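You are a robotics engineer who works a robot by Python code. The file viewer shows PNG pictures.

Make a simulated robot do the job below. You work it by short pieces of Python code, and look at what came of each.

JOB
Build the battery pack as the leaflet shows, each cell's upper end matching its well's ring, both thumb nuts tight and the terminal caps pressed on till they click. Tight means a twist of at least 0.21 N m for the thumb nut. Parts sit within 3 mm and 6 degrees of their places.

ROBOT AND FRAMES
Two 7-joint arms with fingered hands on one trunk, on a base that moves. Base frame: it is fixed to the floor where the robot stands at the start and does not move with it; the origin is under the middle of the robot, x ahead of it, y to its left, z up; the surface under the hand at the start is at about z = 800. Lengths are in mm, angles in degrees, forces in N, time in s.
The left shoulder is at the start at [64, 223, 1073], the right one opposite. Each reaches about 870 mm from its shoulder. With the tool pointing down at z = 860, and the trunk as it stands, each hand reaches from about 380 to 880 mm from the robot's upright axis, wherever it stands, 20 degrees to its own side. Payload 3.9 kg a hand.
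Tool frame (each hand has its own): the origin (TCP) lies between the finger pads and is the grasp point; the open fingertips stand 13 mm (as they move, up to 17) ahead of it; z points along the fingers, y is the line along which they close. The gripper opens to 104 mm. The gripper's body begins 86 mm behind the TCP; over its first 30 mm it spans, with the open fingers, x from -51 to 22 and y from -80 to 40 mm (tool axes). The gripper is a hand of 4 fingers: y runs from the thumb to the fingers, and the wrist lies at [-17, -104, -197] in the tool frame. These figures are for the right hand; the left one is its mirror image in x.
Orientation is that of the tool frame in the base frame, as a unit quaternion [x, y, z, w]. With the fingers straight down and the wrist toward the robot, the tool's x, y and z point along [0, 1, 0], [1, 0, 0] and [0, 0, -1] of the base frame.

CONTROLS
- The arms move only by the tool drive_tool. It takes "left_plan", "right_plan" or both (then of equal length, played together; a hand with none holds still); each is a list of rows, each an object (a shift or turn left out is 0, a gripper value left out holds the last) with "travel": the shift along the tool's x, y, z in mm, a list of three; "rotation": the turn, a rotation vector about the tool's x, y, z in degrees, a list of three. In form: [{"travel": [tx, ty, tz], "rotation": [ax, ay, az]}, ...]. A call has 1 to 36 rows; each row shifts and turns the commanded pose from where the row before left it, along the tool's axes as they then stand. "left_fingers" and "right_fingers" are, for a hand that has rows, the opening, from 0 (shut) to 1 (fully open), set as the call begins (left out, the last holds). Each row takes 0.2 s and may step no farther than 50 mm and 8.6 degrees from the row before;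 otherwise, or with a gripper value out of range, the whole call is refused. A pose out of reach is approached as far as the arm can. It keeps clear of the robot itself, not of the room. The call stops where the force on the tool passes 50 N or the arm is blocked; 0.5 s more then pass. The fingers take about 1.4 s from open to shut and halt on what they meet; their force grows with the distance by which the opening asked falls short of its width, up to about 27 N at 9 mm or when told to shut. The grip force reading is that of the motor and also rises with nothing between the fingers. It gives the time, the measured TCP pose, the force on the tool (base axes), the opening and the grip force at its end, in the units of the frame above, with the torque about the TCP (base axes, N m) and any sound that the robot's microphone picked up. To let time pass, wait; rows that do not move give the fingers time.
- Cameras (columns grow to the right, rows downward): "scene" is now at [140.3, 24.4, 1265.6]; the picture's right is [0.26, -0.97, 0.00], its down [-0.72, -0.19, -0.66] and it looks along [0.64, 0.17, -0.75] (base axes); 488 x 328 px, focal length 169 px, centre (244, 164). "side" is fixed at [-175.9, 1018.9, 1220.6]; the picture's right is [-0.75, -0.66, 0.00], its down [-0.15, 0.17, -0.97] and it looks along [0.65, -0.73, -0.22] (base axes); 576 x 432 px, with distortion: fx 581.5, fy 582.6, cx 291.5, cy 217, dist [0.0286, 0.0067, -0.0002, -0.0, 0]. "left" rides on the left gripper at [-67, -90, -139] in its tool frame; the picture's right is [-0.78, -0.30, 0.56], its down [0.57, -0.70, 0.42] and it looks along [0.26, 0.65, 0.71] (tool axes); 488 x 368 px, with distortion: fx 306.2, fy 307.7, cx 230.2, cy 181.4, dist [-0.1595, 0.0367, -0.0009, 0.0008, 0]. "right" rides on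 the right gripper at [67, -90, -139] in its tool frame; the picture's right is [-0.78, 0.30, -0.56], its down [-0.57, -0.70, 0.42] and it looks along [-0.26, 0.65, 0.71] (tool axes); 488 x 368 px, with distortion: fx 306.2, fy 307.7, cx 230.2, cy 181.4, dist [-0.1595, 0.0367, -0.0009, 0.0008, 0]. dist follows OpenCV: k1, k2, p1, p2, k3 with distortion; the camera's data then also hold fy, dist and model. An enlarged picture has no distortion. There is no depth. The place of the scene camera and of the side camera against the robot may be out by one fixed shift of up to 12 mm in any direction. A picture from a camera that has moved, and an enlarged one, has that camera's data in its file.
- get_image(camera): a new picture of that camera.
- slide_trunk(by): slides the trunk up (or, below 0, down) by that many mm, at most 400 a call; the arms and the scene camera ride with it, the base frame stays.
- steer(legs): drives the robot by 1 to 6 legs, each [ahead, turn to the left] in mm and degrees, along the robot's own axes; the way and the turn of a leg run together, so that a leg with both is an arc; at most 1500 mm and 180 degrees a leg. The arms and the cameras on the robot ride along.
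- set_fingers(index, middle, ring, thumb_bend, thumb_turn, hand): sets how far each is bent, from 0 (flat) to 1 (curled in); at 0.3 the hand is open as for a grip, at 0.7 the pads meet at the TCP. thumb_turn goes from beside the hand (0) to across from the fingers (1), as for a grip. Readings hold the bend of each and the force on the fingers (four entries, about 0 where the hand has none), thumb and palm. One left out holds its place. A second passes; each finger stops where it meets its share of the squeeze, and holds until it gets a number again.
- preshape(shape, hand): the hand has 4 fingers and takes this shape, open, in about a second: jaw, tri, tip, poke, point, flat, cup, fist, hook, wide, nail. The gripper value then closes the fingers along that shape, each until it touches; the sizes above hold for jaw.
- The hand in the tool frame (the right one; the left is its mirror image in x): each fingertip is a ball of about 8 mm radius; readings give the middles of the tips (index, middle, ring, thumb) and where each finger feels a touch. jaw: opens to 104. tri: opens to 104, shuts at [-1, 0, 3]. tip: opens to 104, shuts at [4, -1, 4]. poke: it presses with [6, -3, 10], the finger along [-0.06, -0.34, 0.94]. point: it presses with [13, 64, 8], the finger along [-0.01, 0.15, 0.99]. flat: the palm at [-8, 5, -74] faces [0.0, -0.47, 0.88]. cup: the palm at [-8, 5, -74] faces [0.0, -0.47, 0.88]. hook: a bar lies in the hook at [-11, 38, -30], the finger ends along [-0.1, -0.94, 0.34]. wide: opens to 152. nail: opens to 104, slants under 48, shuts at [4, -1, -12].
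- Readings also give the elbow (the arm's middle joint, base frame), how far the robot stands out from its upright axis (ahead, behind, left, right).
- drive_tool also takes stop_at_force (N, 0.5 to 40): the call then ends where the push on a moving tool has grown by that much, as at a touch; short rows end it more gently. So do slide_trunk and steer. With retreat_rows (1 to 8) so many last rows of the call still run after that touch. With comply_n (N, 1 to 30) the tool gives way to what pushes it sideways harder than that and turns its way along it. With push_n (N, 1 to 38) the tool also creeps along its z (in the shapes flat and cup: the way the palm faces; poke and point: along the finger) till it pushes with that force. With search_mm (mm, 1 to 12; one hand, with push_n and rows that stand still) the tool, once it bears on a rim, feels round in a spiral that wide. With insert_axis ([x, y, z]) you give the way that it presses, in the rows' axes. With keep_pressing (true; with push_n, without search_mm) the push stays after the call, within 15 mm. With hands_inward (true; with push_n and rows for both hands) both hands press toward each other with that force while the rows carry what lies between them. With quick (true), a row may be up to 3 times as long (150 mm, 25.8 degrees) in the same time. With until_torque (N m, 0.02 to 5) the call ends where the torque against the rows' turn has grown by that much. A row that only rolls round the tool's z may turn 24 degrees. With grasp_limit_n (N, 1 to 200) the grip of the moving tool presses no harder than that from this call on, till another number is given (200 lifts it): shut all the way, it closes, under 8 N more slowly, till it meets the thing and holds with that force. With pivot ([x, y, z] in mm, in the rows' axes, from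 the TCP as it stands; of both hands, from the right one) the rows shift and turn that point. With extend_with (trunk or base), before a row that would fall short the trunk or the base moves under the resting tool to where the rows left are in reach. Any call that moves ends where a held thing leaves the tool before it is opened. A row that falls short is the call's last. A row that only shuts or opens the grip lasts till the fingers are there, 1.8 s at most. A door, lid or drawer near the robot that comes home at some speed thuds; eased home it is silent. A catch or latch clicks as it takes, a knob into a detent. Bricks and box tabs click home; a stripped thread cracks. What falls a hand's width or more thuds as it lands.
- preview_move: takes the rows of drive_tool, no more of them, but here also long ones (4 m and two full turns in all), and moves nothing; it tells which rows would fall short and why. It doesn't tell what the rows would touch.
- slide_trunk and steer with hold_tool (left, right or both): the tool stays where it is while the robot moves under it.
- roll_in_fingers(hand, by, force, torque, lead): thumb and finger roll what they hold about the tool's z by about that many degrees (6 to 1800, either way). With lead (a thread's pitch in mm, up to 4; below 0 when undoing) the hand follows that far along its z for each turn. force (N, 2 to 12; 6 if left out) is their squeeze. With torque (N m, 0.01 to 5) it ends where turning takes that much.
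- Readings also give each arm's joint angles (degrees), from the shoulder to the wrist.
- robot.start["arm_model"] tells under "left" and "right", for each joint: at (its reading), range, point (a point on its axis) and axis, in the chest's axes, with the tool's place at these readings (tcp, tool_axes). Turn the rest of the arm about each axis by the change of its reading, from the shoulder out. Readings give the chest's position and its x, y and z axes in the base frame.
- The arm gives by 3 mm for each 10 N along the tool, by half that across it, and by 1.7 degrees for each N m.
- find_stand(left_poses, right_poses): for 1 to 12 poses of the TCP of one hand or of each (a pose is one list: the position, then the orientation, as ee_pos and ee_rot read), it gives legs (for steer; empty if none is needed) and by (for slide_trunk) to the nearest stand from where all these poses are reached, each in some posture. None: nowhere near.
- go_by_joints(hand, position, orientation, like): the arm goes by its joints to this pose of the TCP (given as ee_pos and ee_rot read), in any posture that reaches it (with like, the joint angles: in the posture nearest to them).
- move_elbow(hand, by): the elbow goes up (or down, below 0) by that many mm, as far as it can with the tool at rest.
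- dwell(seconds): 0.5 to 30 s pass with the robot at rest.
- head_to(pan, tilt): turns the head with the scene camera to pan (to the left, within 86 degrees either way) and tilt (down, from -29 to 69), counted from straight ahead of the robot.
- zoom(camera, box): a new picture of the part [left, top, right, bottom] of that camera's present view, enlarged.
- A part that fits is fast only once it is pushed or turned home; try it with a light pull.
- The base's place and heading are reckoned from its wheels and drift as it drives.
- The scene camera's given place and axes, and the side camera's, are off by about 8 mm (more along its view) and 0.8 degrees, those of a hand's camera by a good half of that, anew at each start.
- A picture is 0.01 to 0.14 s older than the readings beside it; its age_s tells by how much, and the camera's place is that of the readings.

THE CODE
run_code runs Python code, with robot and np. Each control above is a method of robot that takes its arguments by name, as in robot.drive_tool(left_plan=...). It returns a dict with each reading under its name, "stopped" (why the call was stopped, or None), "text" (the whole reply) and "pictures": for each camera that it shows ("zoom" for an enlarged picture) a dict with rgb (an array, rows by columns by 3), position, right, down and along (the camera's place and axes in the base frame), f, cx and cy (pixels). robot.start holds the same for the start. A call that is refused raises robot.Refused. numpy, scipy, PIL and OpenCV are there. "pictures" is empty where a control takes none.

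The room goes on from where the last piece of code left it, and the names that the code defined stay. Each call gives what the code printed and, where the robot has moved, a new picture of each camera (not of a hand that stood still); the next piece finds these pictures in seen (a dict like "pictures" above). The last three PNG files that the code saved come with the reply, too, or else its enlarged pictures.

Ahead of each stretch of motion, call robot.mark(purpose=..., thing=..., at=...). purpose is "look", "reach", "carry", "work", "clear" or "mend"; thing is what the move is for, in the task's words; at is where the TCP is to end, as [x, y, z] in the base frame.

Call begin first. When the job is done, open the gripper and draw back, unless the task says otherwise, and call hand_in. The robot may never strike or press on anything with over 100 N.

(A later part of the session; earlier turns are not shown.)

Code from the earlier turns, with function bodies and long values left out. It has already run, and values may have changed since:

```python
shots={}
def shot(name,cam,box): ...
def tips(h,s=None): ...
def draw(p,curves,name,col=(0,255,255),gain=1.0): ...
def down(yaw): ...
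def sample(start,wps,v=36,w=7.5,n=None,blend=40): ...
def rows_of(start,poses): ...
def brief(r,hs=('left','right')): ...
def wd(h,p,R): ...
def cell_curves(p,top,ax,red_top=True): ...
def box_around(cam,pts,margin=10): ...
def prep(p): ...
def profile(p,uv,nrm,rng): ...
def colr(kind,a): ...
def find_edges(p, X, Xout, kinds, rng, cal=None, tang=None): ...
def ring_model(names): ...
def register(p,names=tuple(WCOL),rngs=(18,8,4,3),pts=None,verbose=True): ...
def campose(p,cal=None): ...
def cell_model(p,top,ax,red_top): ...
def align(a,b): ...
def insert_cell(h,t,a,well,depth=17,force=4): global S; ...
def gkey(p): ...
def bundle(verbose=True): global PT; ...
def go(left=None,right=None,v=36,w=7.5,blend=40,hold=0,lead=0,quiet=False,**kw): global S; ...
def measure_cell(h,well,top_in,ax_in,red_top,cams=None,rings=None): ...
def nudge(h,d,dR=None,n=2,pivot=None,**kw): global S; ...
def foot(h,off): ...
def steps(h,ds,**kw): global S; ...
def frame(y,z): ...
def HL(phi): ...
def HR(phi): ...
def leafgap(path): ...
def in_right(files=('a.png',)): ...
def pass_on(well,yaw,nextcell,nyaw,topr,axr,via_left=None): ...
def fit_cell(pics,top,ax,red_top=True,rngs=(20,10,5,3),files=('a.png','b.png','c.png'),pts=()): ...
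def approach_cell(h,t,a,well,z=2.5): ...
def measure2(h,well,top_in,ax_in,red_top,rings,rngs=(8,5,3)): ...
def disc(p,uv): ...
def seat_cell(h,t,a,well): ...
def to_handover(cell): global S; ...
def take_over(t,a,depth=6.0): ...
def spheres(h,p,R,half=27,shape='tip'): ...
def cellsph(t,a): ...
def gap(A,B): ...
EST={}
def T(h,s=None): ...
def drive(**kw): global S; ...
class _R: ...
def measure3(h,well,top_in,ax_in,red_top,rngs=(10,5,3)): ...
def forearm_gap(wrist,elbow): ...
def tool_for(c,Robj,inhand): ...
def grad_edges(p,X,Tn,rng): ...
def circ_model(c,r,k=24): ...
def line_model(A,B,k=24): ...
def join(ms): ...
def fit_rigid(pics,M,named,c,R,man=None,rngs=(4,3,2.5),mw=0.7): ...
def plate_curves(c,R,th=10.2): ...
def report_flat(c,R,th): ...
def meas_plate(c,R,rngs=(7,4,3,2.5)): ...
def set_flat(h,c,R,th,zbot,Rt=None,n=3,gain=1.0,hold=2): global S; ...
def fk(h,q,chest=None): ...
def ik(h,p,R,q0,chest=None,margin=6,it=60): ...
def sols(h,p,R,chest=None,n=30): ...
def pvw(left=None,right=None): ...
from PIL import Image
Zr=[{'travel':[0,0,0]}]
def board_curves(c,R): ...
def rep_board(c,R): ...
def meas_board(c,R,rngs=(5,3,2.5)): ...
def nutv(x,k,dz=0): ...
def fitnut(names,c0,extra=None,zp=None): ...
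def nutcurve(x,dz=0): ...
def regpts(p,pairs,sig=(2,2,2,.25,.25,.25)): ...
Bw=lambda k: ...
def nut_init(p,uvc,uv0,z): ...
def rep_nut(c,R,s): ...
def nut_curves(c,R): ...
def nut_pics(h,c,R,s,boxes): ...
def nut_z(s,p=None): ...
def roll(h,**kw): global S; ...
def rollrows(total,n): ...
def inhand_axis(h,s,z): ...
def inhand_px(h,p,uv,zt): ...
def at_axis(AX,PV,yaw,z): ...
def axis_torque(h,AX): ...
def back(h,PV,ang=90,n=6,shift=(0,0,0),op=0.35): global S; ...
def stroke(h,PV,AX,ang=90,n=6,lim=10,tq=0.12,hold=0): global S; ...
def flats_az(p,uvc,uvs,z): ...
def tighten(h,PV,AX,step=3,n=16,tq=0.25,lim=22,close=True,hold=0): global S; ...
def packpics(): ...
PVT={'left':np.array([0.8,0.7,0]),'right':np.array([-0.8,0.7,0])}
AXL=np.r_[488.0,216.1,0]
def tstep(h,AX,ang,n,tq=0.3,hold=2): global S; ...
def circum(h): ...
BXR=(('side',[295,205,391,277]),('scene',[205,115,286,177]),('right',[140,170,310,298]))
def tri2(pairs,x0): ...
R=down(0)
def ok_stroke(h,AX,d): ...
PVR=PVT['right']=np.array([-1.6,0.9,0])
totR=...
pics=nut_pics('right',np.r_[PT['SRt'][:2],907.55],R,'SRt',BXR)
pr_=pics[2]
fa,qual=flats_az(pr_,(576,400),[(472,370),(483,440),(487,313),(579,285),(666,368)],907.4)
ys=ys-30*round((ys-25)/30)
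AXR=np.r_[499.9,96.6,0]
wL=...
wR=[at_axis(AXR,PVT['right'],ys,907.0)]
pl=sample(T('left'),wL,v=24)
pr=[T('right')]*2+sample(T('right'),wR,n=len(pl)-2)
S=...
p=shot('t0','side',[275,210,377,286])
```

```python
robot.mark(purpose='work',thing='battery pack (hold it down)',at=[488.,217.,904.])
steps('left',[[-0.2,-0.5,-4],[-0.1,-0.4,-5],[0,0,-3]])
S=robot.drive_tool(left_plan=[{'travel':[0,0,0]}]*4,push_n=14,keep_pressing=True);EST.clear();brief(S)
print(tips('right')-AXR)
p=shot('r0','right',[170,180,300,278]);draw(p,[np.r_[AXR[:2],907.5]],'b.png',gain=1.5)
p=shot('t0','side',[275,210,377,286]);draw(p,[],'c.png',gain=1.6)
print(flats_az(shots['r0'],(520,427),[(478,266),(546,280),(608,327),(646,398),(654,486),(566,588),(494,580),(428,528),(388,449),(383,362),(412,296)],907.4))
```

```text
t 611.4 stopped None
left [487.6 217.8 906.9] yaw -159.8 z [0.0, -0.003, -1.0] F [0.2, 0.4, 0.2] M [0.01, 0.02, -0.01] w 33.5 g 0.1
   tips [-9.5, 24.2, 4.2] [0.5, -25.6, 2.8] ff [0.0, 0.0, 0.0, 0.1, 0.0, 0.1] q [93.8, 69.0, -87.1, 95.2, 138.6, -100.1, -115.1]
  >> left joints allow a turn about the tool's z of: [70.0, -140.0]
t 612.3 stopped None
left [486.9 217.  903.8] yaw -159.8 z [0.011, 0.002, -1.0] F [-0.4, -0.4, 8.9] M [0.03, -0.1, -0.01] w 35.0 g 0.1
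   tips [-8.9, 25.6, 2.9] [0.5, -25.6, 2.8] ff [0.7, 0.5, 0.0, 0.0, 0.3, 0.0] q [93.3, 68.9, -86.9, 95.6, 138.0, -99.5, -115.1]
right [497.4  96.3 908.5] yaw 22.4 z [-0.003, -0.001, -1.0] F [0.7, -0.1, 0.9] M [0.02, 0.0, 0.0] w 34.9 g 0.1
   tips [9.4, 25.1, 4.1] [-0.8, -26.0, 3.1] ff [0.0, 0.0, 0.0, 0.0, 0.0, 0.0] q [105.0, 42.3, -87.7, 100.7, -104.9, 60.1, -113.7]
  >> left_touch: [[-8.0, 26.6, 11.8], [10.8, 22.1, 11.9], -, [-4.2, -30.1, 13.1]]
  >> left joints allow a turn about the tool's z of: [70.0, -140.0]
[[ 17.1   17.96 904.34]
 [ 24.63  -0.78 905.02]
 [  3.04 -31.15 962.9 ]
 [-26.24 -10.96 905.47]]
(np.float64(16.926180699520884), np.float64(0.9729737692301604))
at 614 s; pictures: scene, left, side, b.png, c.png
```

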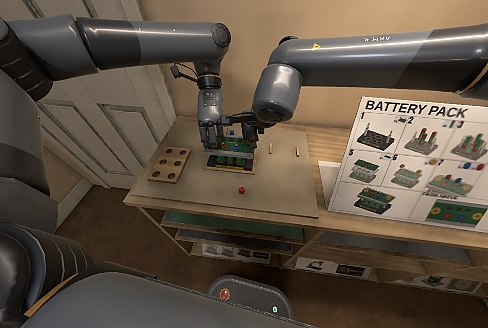

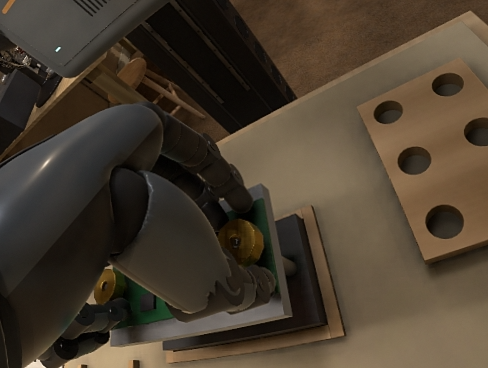

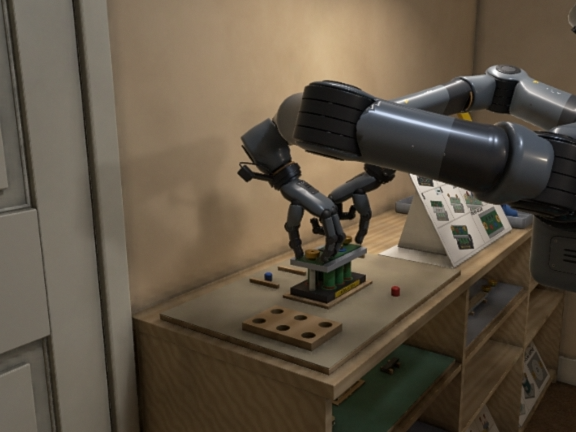

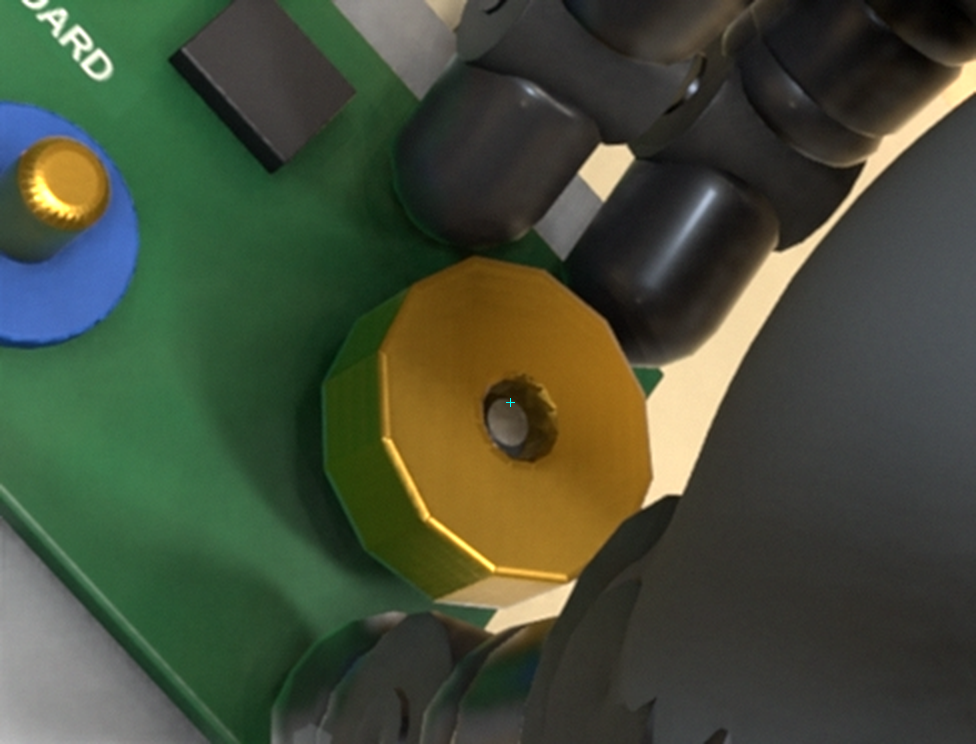

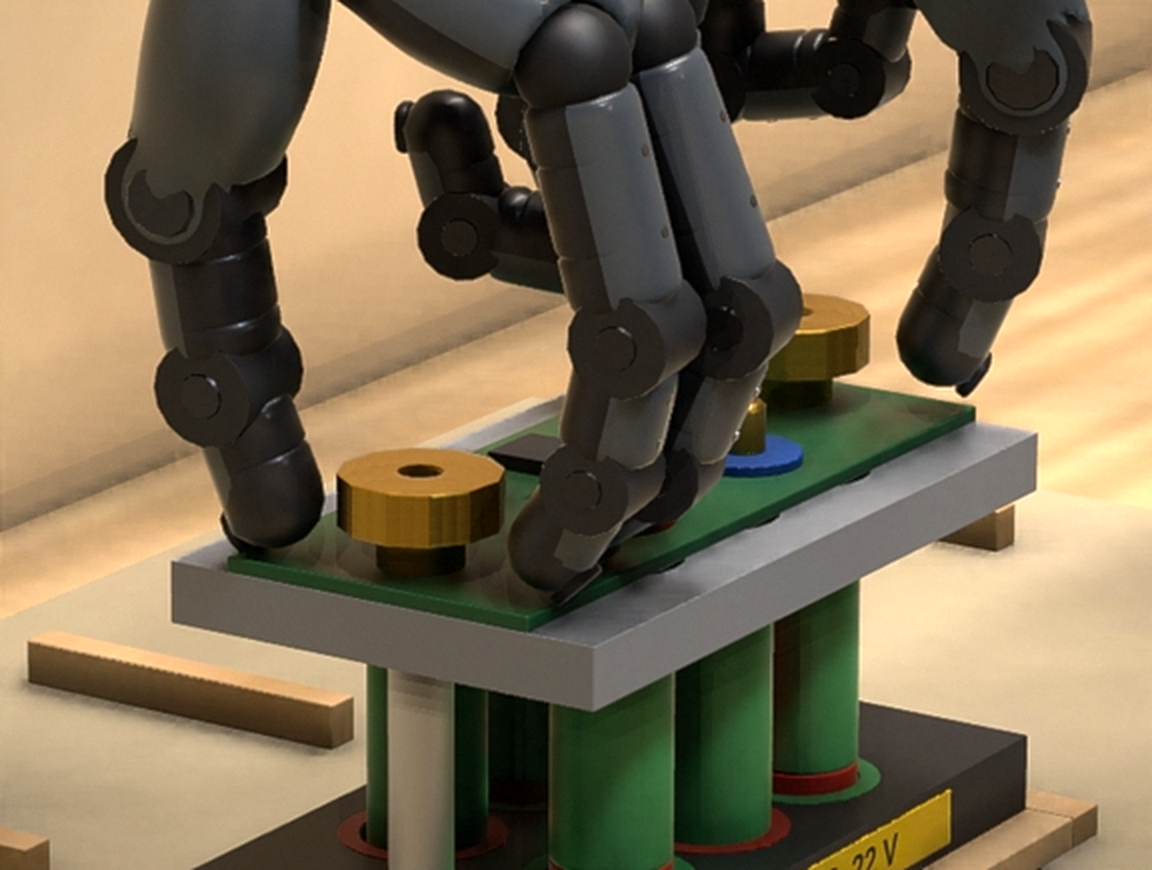

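```python
robot.mark(purpose='work',thing='right thumb nut',at=[499.5,97.,907.])
S=robot.drive_tool(right_plan=[{'travel':[0,1.2,0.3]},{'travel':[0,0,0]}])
S=robot.drive_tool(right_plan=[{'travel':[0,0,0]}]*5,right_fingers=0.0,grasp_limit_n=27);brief(S);print(S['right_fingertips'],circum('right'))
p=shot('t0','side',[275,210,377,286]);draw(p,[],'a.png',gain=1.6)
if np.hypot(*S['right_force'][:2])<4 and S['right_gripper_width']>15 and S['left_force'][2]>8:
    tstep('right',AXR,9,5,tq=0.28)
    for i in range(6):
        if axis_torque('right',AXR)>=0.275 or S['stopped'] or abs(S['right_fingertips'][3][0])>4.5 or np.hypot(*S['right_force'][:2])>6: break
        m0=axis_torque('right',AXR)
        tstep('right',AXR,2.5 if m0<0.21 else 1.8,2,tq=0.14)
        if axis_torque('right',AXR)<m0-0.05: break
p=shot('r1','right',[170,180,300,278]);draw(p,[],'b.png',gain=1.5)
p=shot('t1','side',[275,210,377,286]);draw(p,[],'c.png',gain=1.6)
```

```text
t 619.4 stopped None
left [485.5 216.6 905.6] yaw -159.8 z [0.004, 0.002, -1.0] F [-0.3, -0.9, 7.4] M [0.02, 0.0, -0.05] w 33.2 g 0.1
   tips [-9.1, 25.2, 3.9] [-0.5, -26.6, 2.9] ff [1.4, 0.0, 0.1, 0.0, 0.5, 0.0] q [93.3, 68.8, -86.9, 95.3, 138.2, -99.8, -115.1]
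right [502.2  97.5 910.3] yaw 22.3 z [0.002, 0.006, -1.0] F [1.9, 0.8, 3.6] M [-0.04, 0.09, 0.02] w 0.1 g 24.2
   tips [8.3, 13.9, 7.0] [0.1, -22.0, 6.2] ff [0.6, 0.5, 0.1, 0.1, 0.9, 0.0] q [105.1, 42.0, -87.5, 99.8, -104.8, 60.1, -114.1]
  >> left_touch: [[-8.7, 26.5, 13.4], -, -, [-4.4, -31.2, 13.6]]
  >> right_touch: [[5.9, 9.1, 7.6], [-8.2, 8.2, 7.5], -, [0.7, -15.4, 6.1]]
  >> right joints allow a turn about the tool's z of: [80.0, -30.0]
[[8.3, 13.9, 7.0], [-11.3, 14.1, 6.9], [-30.6, -6.8, -54.4], [0.1, -22.0, 6.2]] [-1.66 -2.17 18.91]
at 620 s; pictures: scene, right, side, a.png, b.png, c.png
```

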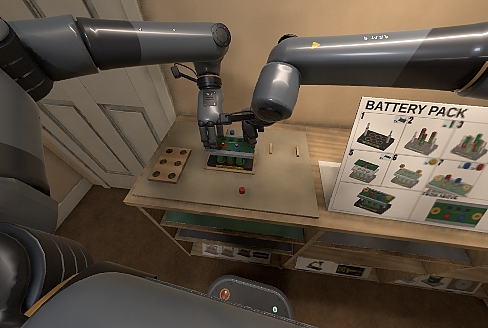

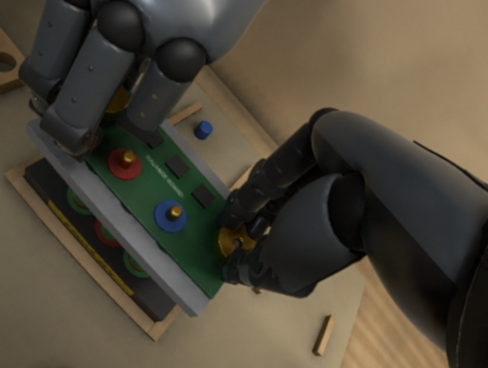

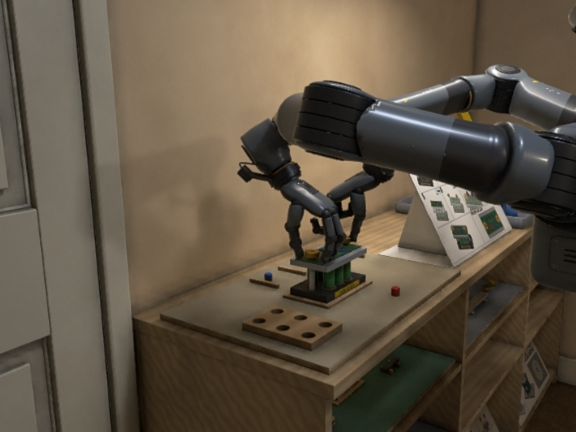

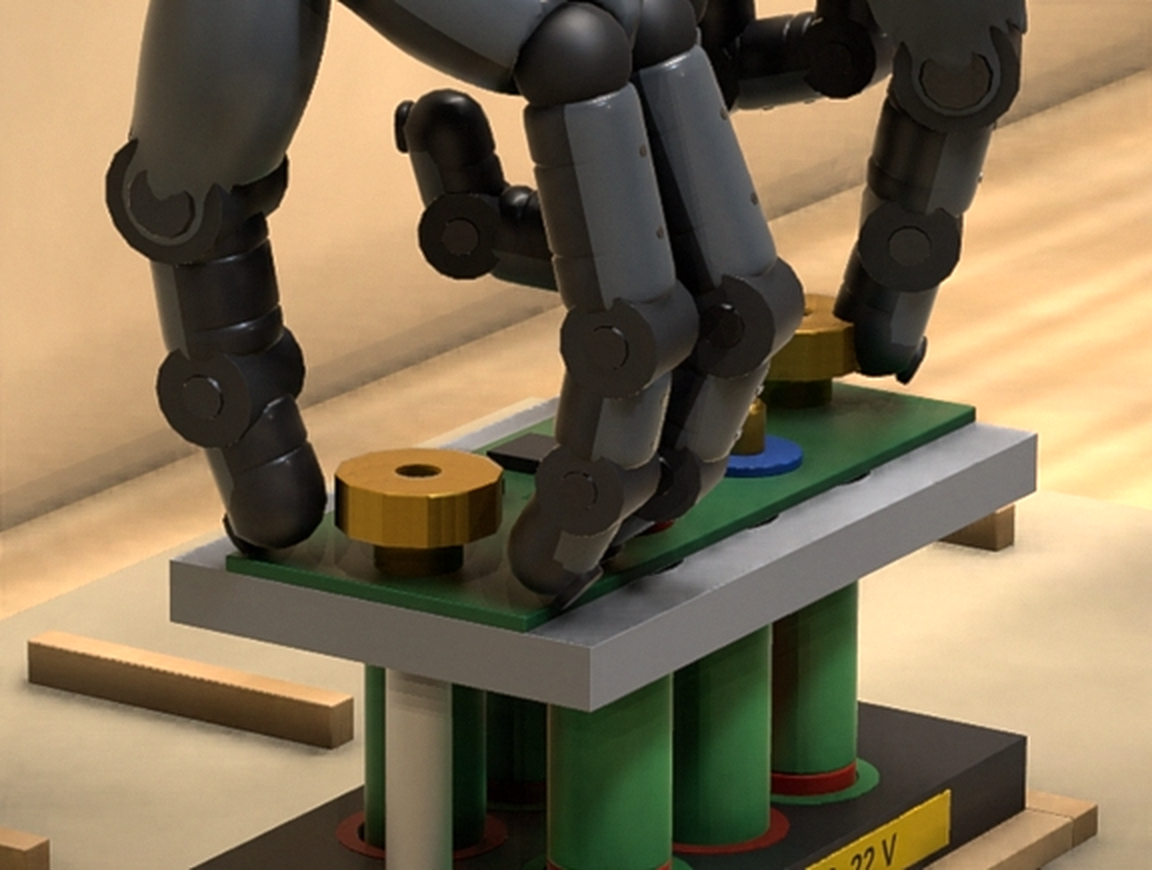

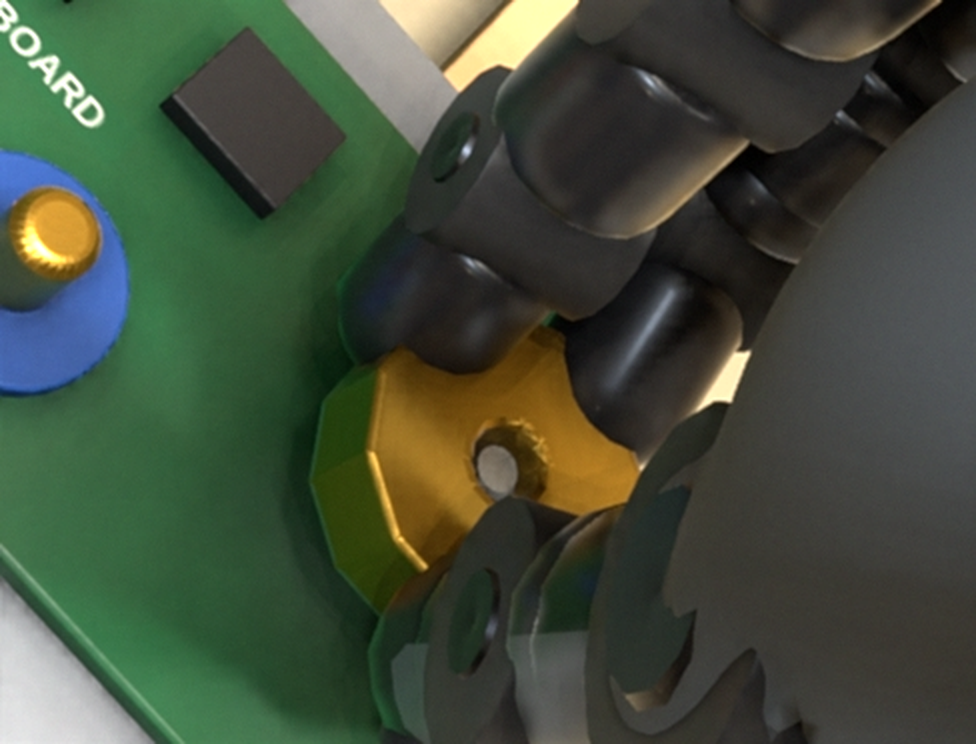

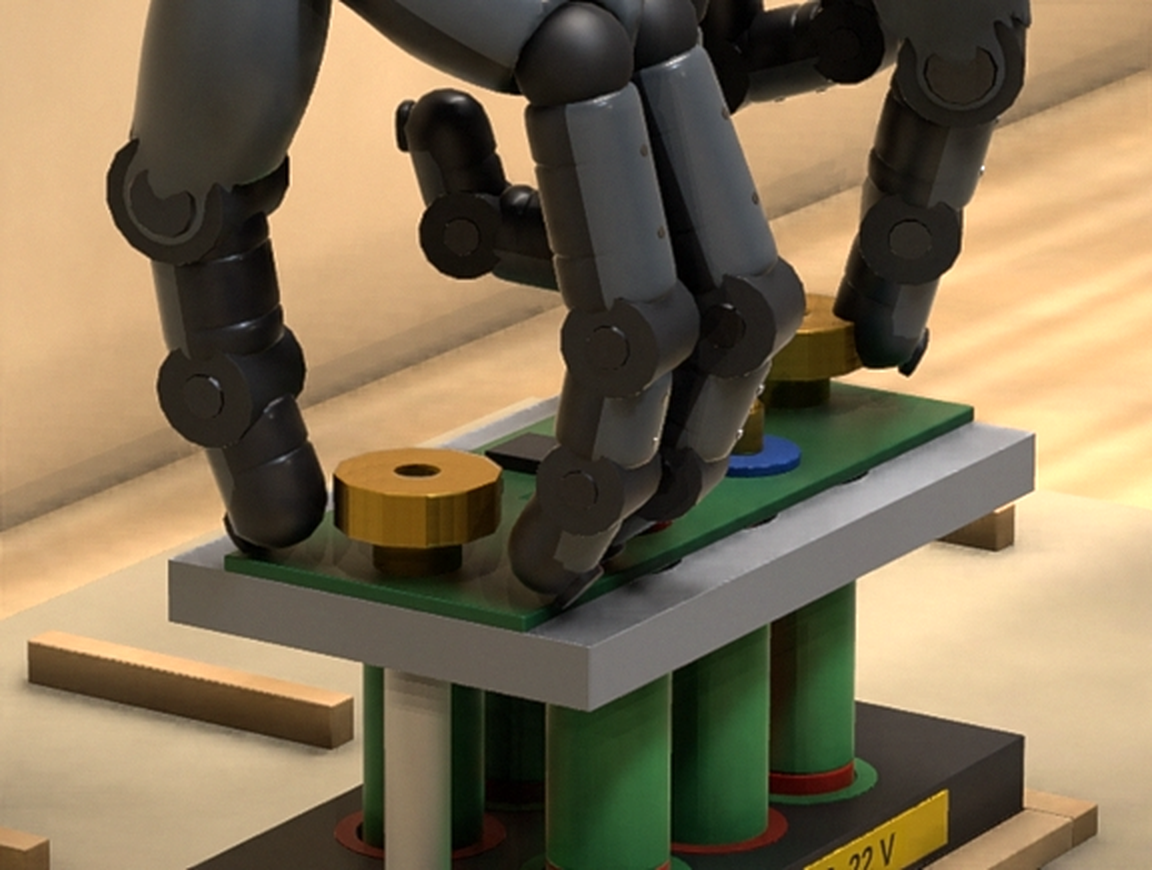

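```python
S=robot.drive_tool(right_plan=[{'travel':[0,0,0]}]*3,right_fingers=0.34);brief(S);print(S['right_fingertips'],S['left_fingertips'],S['left_bend'],S['right_bend'])
p=shot('r1','right',[170,180,300,278]);draw(p,[],'b.png',gain=1.5)
p=shot('t1','side',[275,210,377,286]);draw(p,[],'c.png',gain=1.6)
p=shot('s0','left',[150,160,330,296]);draw(p,[],'a.png',gain=1.8)
print(S['text'])
```

```text
t 622.9 stopped None
left [485.7 216.1 905.6] yaw -159.8 z [0.005, 0.004, -1.0] F [-1.4, 0.7, 14.1] M [0.1, 0.15, -0.02] w 33.2 g 0.1
   tips [-9.8, 24.3, 4.0] [-0.5, -26.1, 3.0] ff [0.8, 0.0, 0.0, 0.0, 0.0, 0.1] q [93.2, 68.8, -86.8, 95.3, 138.1, -99.8, -115.1]
right [504.   97.7 916.9] yaw 22.4 z [0.009, 0.006, -1.0] F [5.8, -2.4, 14.4] M [-0.13, 0.18, 0.09] w 31.9 g 0.1
   tips [8.8, 26.2, 3.3] [-3.5, -14.6, -0.2] ff [0.1, 0.1, 0.0, 0.1, 0.0, 0.0] q [105.5, 42.3, -87.0, 99.6, -104.3, 60.3, -114.9]
  >> left_touch: [[-11.3, 25.2, 12.7], -, -, -]
  >> right joints allow a turn about the tool's z of: [80.0, -30.0]
[[8.8, 26.2, 3.3], [-10.6, 25.4, 4.9], [-30.6, -6.8, -54.4], [-3.5, -14.6, -0.2]] [[-9.8, 24.3, 4.0], [11.3, 24.7, 4.3], [30.2, -7.7, -54.0], [-0.5, -26.1, 3.0]] [0.57, 0.57, 0.95, 0.58, 1.0] [0.56, 0.57, 0.95, 0.6, 1.0]
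t: 622.9
left_ee_pos: [485.7, 216.1, 905.6]
left_ee_rot: [0.82, -0.572, 0.001, -0.003]
left_force: [-1.4, 0.7, 14.1]
left_mean force: [-1.77, 0.31, 13.8]
left_still pressing with: 14
left_ft_torque: [0.1, 0.15, -0.02]
left_gripper_width: 33.2
left_gripper_force: 0.1
left_shape: tri
left_bend: [0.57, 0.57, 0.95, 0.58, 1.0]
left_finger forces: [0.8, 0.0, 0.0, 0.0, 0.0, 0.1]
left_fingertips: [[-9.8, 24.3, 4.0], [11.3, 24.7, 4.3], [30.2, -7.7, -54.0], [-0.5, -26.1, 3.0]]
left_touch: [[-11.3, 25.2, 12.7], -, -, -]
left_joint angles: [93.2, 68.8, -86.8, 95.3, 138.1, -99.8, -115.1]
left_elbow: [293.7, 410.4, 1164.0]
right_ee_pos: [504.0, 97.7, 916.9]
right_ee_rot: [0.556, 0.831, 0.005, 0.002]
right_force: [5.8, -2.4, 14.4]
right_mean force: [3.12, -2.26, 12.27]
right_ft_torque: [-0.13, 0.18, 0.09]
right_gripper_width: 31.9
right_gripper_force: 0.1
right_shape: tri
right_bend: [0.56, 0.57, 0.95, 0.6, 1.0]
right_finger forces: [0.1, 0.1, 0.0, 0.1, 0.0, 0.0]
right_fingertips: [[8.8, 26.2, 3.3], [-10.6, 25.4, 4.9], [-30.6, -6.8, -54.4], [-3.5, -14.6, -0.2]]
right_joint angles: [105.5, 42.3, -87.0, 99.6, -104.3, 60.3, -114.9]
right_elbow: [352.4, -284.3, 1196.1]
right joints allow a turn about the tool's z of: [80.0, -30.0]
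trunk travel left (down, up): [-523.0, 417.0]
robot x, y, heading: [-1.1, 1.6, 0.1]
stands out: [648.0, 235.0, 487.0, 351.0]
chest position: [-2.1, -0.7, 1068.9]
chest axes: [[1.0, -0.0003, 0.0019], [0.0003, 1.0, 0.0012], [-0.0019, -0.0012, 1.0]]
head pan, tilt: [13.9, 49.9]
at 623 s; pictures: scene, right, side, b.png, c.png, a.png
```

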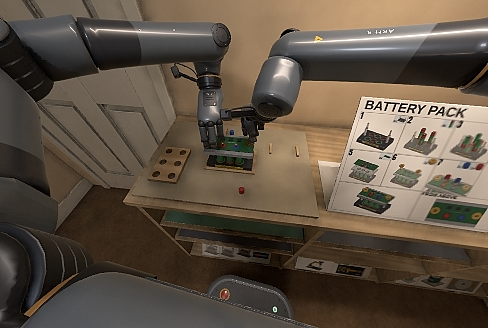

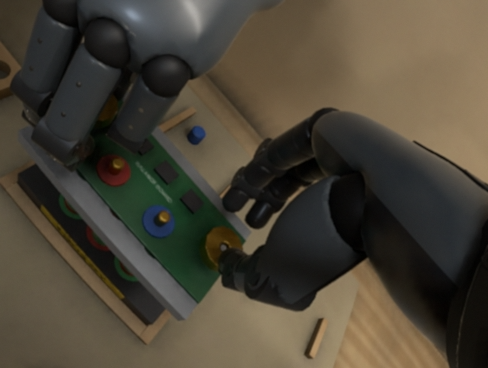

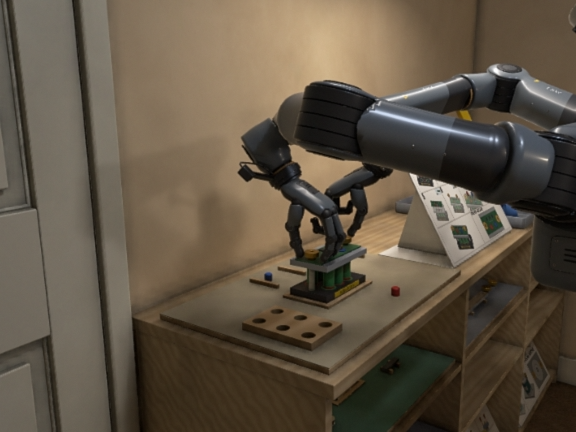

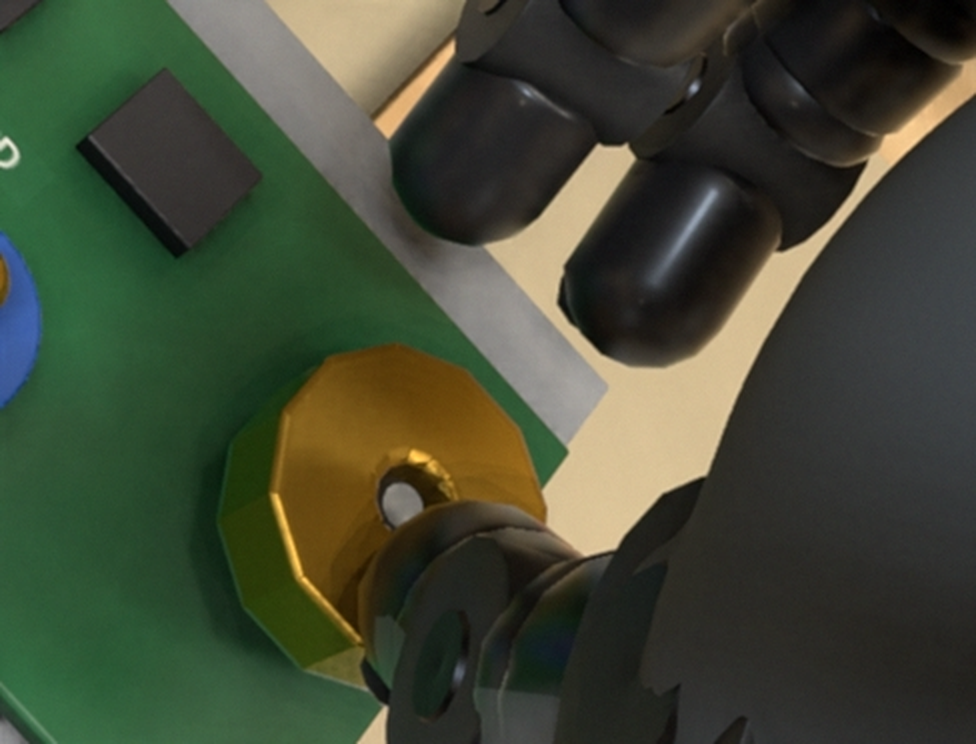

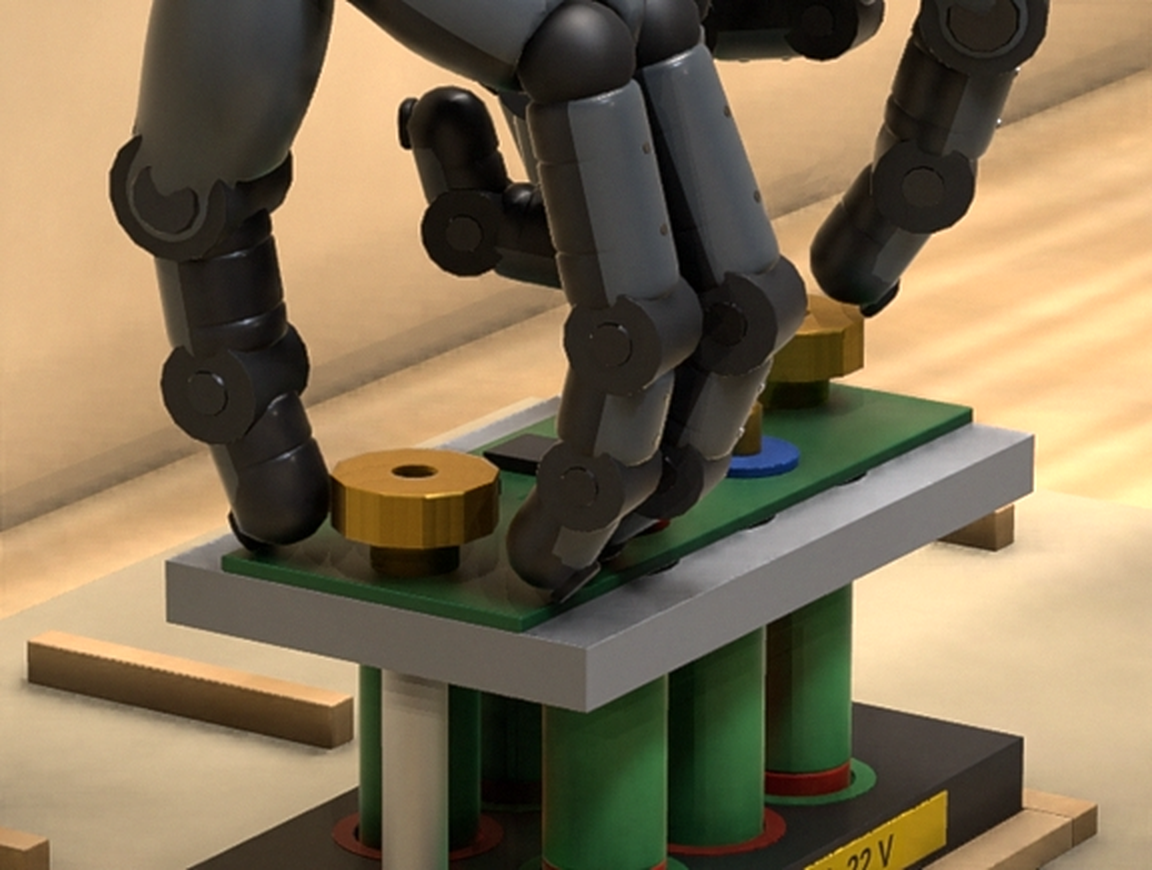

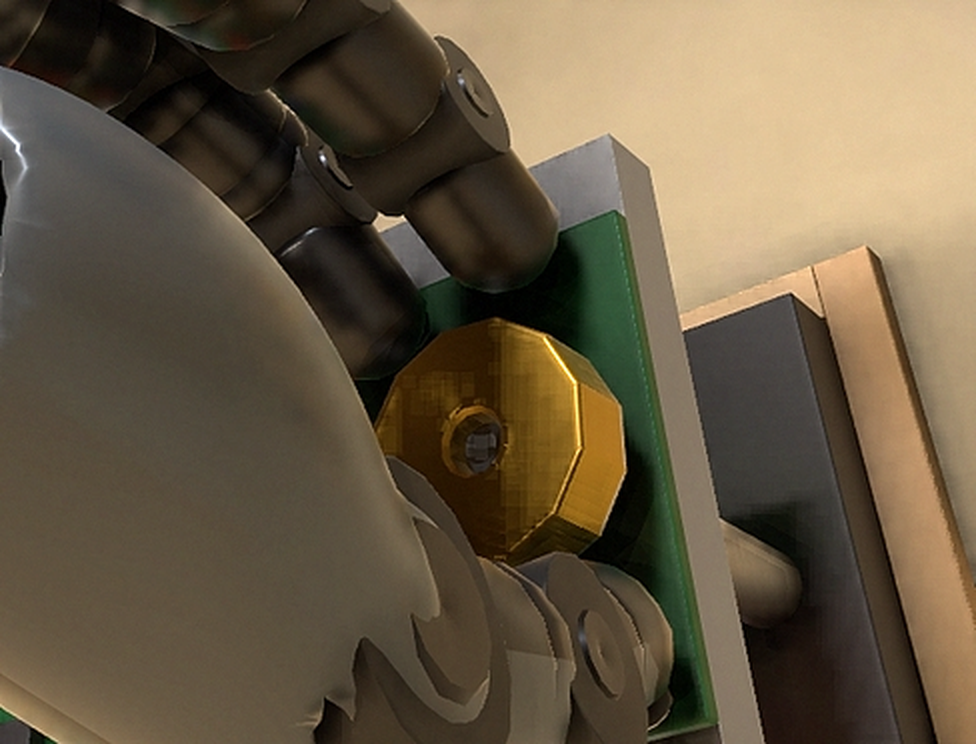

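```python
robot.mark(purpose='mend',thing='right thumb nut',at=[499.5,97.,923.])
steps('right',[[0,0,4],[0,0,6],[0,0,5],[0,0,0]]);print(S['right_fingertips'])
for i in range(3):
    r=robot.dwell(seconds=0.5);print(r['t'],r['left_force'],r['left_finger forces'],r.get('left_touch'),r['left_ee_pos'],r['right_force'],[l for l in r['text'].split('\n') if 'sound' in l or 'hear' in l])
S=r;EST.clear()
ims=[shot(f'j{i}','side',[275,210,377,286])['rgb'].astype(float) for i in range(4)]
d=np.std(ims,0).mean(2);print(d.mean(),d.max())
Image.fromarray(np.clip(d*20,0,255).astype(np.uint8)).resize((1152,int(1152*d.shape[0]/d.shape[1]))).save('a.png');draw(shots['j3'],[],'c.png',gain=1.6)
```

```text
t 623.8 stopped None
right [500.7  97.2 921. ] yaw 22.7 z [-0.001, 0.003, -1.0] F [0.6, 0.0, 0.5] M [0.0, -0.02, -0.02] w 33.5 g 0.1
   tips [8.8, 26.2, 3.3] [-0.3, -25.9, 2.7] ff [0.1, 0.0, 0.0, 0.1, 0.0, 0.0] q [105.7, 42.9, -86.6, 100.0, -103.1, 60.8, -115.7]
  >> left_touch: [[-11.2, 26.5, 12.9], -, -, -]
  >> right joints allow a turn about the tool's z of: [80.0, -30.0]
[[8.8, 26.2, 3.3], [-10.6, 25.4, 4.9], [-30.6, -6.8, -54.4], [-0.3, -25.9, 2.7]]
624.3 [-0.4, -0.3, 14.4] [0.4, 0.0, 0.0, 0.0, 0.1, 0.0] [[-10.7, 25.3, 12.8], None, None, None] [487.3, 216.1, 904.7] [-0.4, -0.4, 0.0] []
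624.8 [-1.0, 0.6, 14.9] [0.5, 0.0, 0.0, 0.1, 0.0, 0.1] [[-10.8, 26.5, 12.7], None, None, None] [487.4, 216.1, 904.7] [0.7, 0.0, -0.4] []
625.3 [0.2, -0.1, 14.5] [0.5, 0.0, 0.1, 0.0, 0.0, 0.0] [[-11.5, 26.3, 12.9], None, None, None] [487.4, 216.1, 904.7] [0.3, 1.4, -0.1] []
0.6026315533897479 1.8101582538098742
at 625 s; pictures: scene, right, side, a.png, c.png
```

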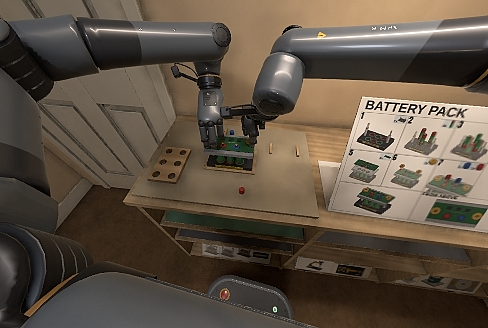

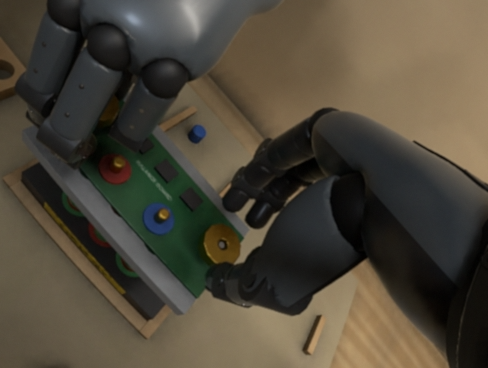

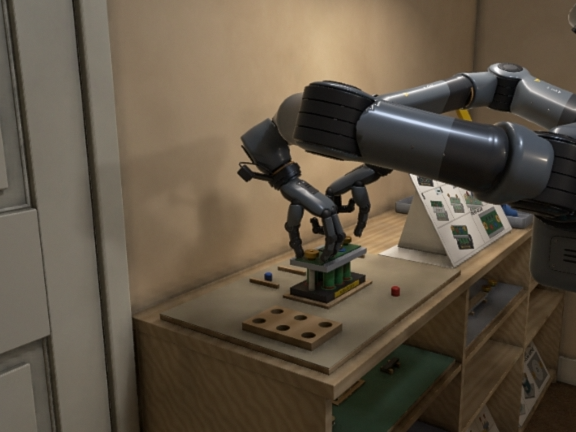

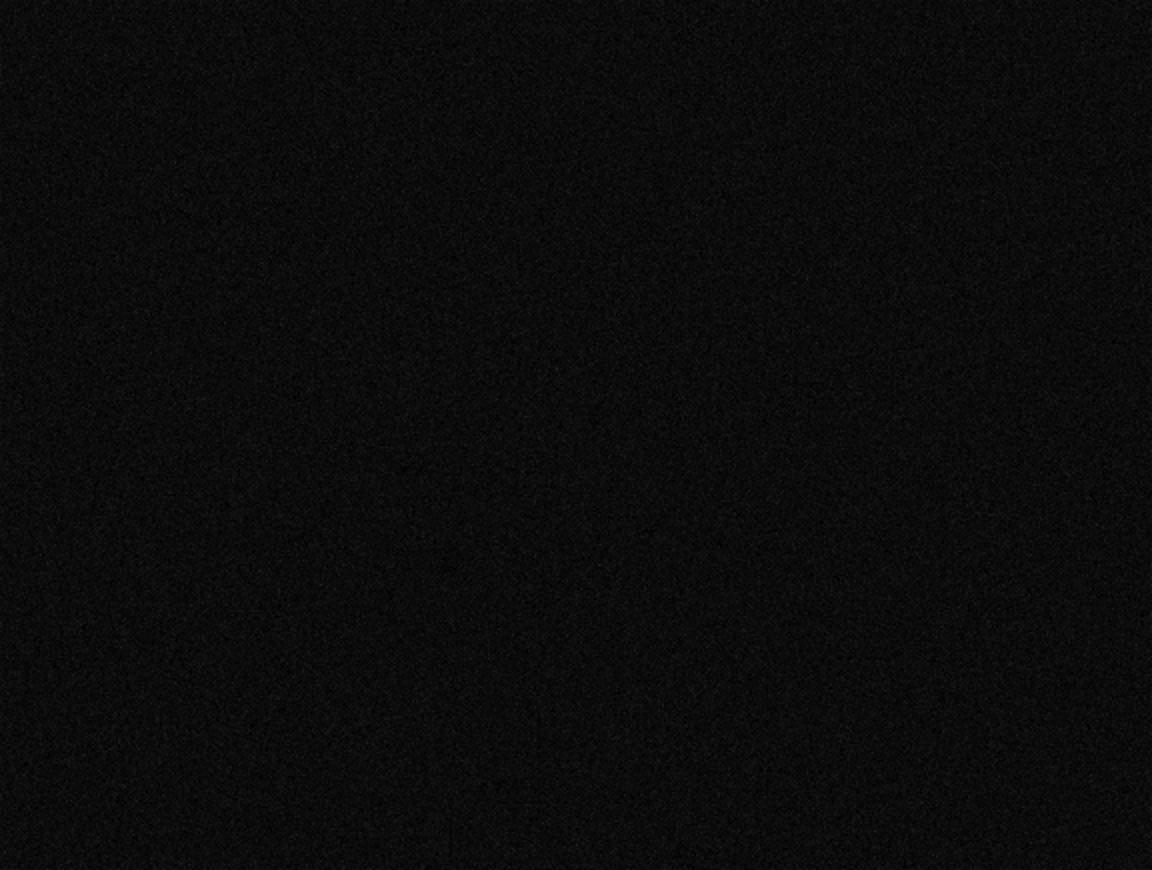

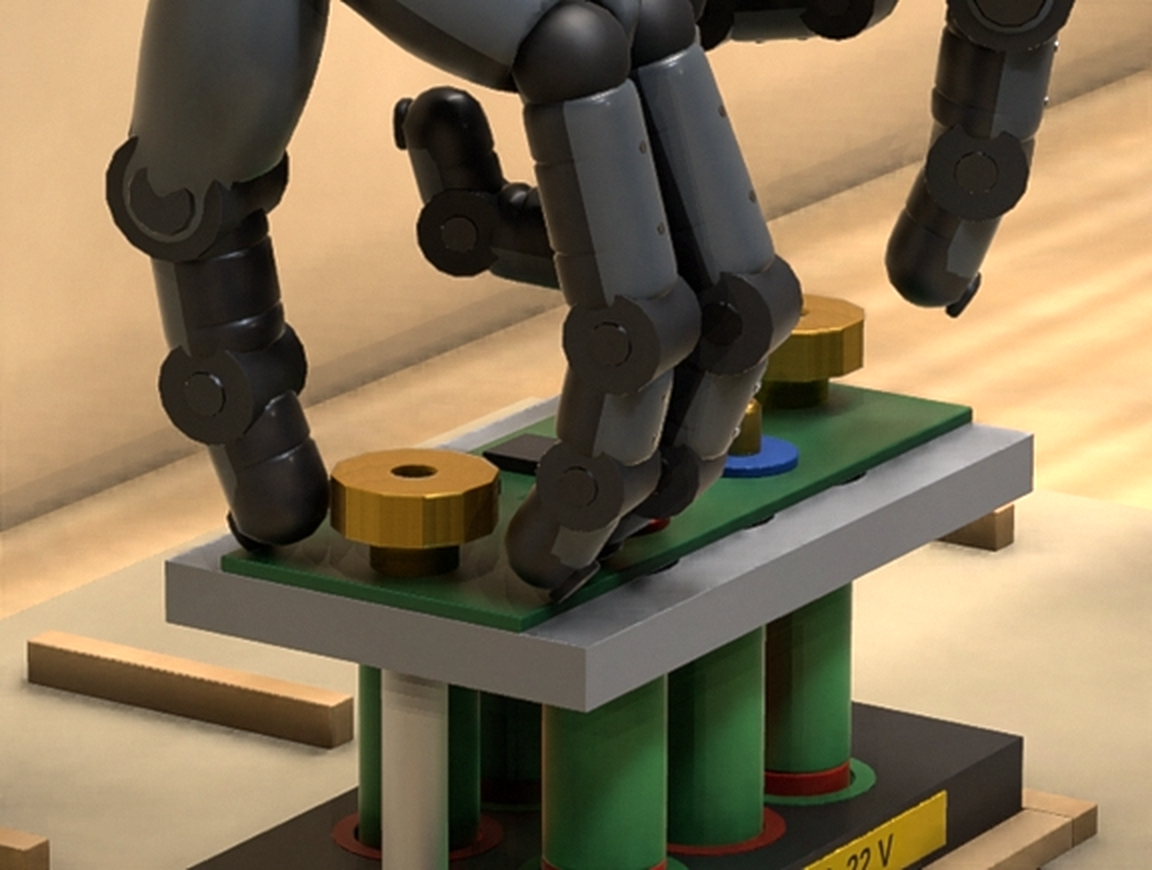

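```python
AXR=np.r_[500.9,97.2,0]
pr=sample(T('right'),[at_axis(AXR,PVT['right'],23,907.0)],v=6,n=5)
S=robot.drive_tool(left_plan=[{'travel':[0,0,-a]} for a in (2,4,4,2,0,0)],right_plan=rows_of(T('right'),pr)+Zr);EST.clear();brief(S)
p=shot('r0','right',[170,180,300,278]);draw(p,[],'a.png',gain=1.5)
S=robot.drive_tool(right_plan=Zr*3,right_fingers=0.19,grasp_limit_n=10);brief(S,['right']);print(S['right_fingertips'],circum('right'))
p=shot('r1','right',[170,180,300,278]);draw(p,[],'b.png',gain=1.5)
p=shot('t1','side',[275,210,377,286]);draw(p,[],'c.png',gain=1.6)
```

```text
t 627.2 stopped None
left [486.3 216.2 908.4] yaw -159.8 z [0.0, 0.0, -1.0] F [-0.2, -0.9, 0.2] M [-0.01, -0.01, -0.04] w 33.3 g 0.1
   tips [-8.7, 24.5, 3.7] [0.4, -26.0, 2.8] ff [0.0, 0.0, 0.1, 0.0, 0.1, 0.1] q [93.4, 68.8, -86.4, 95.2, 138.5, -100.4, -114.7]
right [501.   98.1 907.6] yaw 23.1 z [-0.003, 0.002, -1.0] F [-0.2, 0.1, 0.1] M [0.02, 0.01, -0.01] w 33.5 g 0.0
   tips [8.8, 26.2, 3.3] [-0.3, -25.9, 2.7] ff [0.0, 0.1, 0.0, 0.0, 0.0, 0.0] q [104.7, 42.1, -87.4, 100.1, -104.7, 59.8, -114.9]
  >> left joints allow a turn about the tool's z of: [70.0, -140.0]
  >> right joints allow a turn about the tool's z of: [80.0, -30.0]
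t 628.7 stopped None
right [499.2  97.5 907.5] yaw 23.0 z [-0.003, 0.002, -1.0] F [-1.9, -0.5, 0.0] M [-0.02, 0.02, 0.01] w 22.7 g 9.4
   tips [8.5, 18.3, 3.9] [0.0, -20.5, 2.7] ff [3.1, 1.9, 0.0, 0.0, 6.8, 0.0] q [104.8, 42.2, -87.4, 100.3, -104.7, 59.9, -114.7]
  >> right_touch: [[5.0, 12.7, 4.4], [-8.9, 12.0, 3.6], -, [-0.4, -12.4, 3.0]]
  >> right joints allow a turn about the tool's z of: [80.0, -30.0]
[[8.5, 18.3, 3.9], [-10.5, 17.9, 2.9], [-30.2, -6.5, -61.8], [0.0, -20.5, 2.7]] [-0.63  0.5  20.01]
at 629 s; pictures: scene, right, left, side, a.png, b.png, c.png
```

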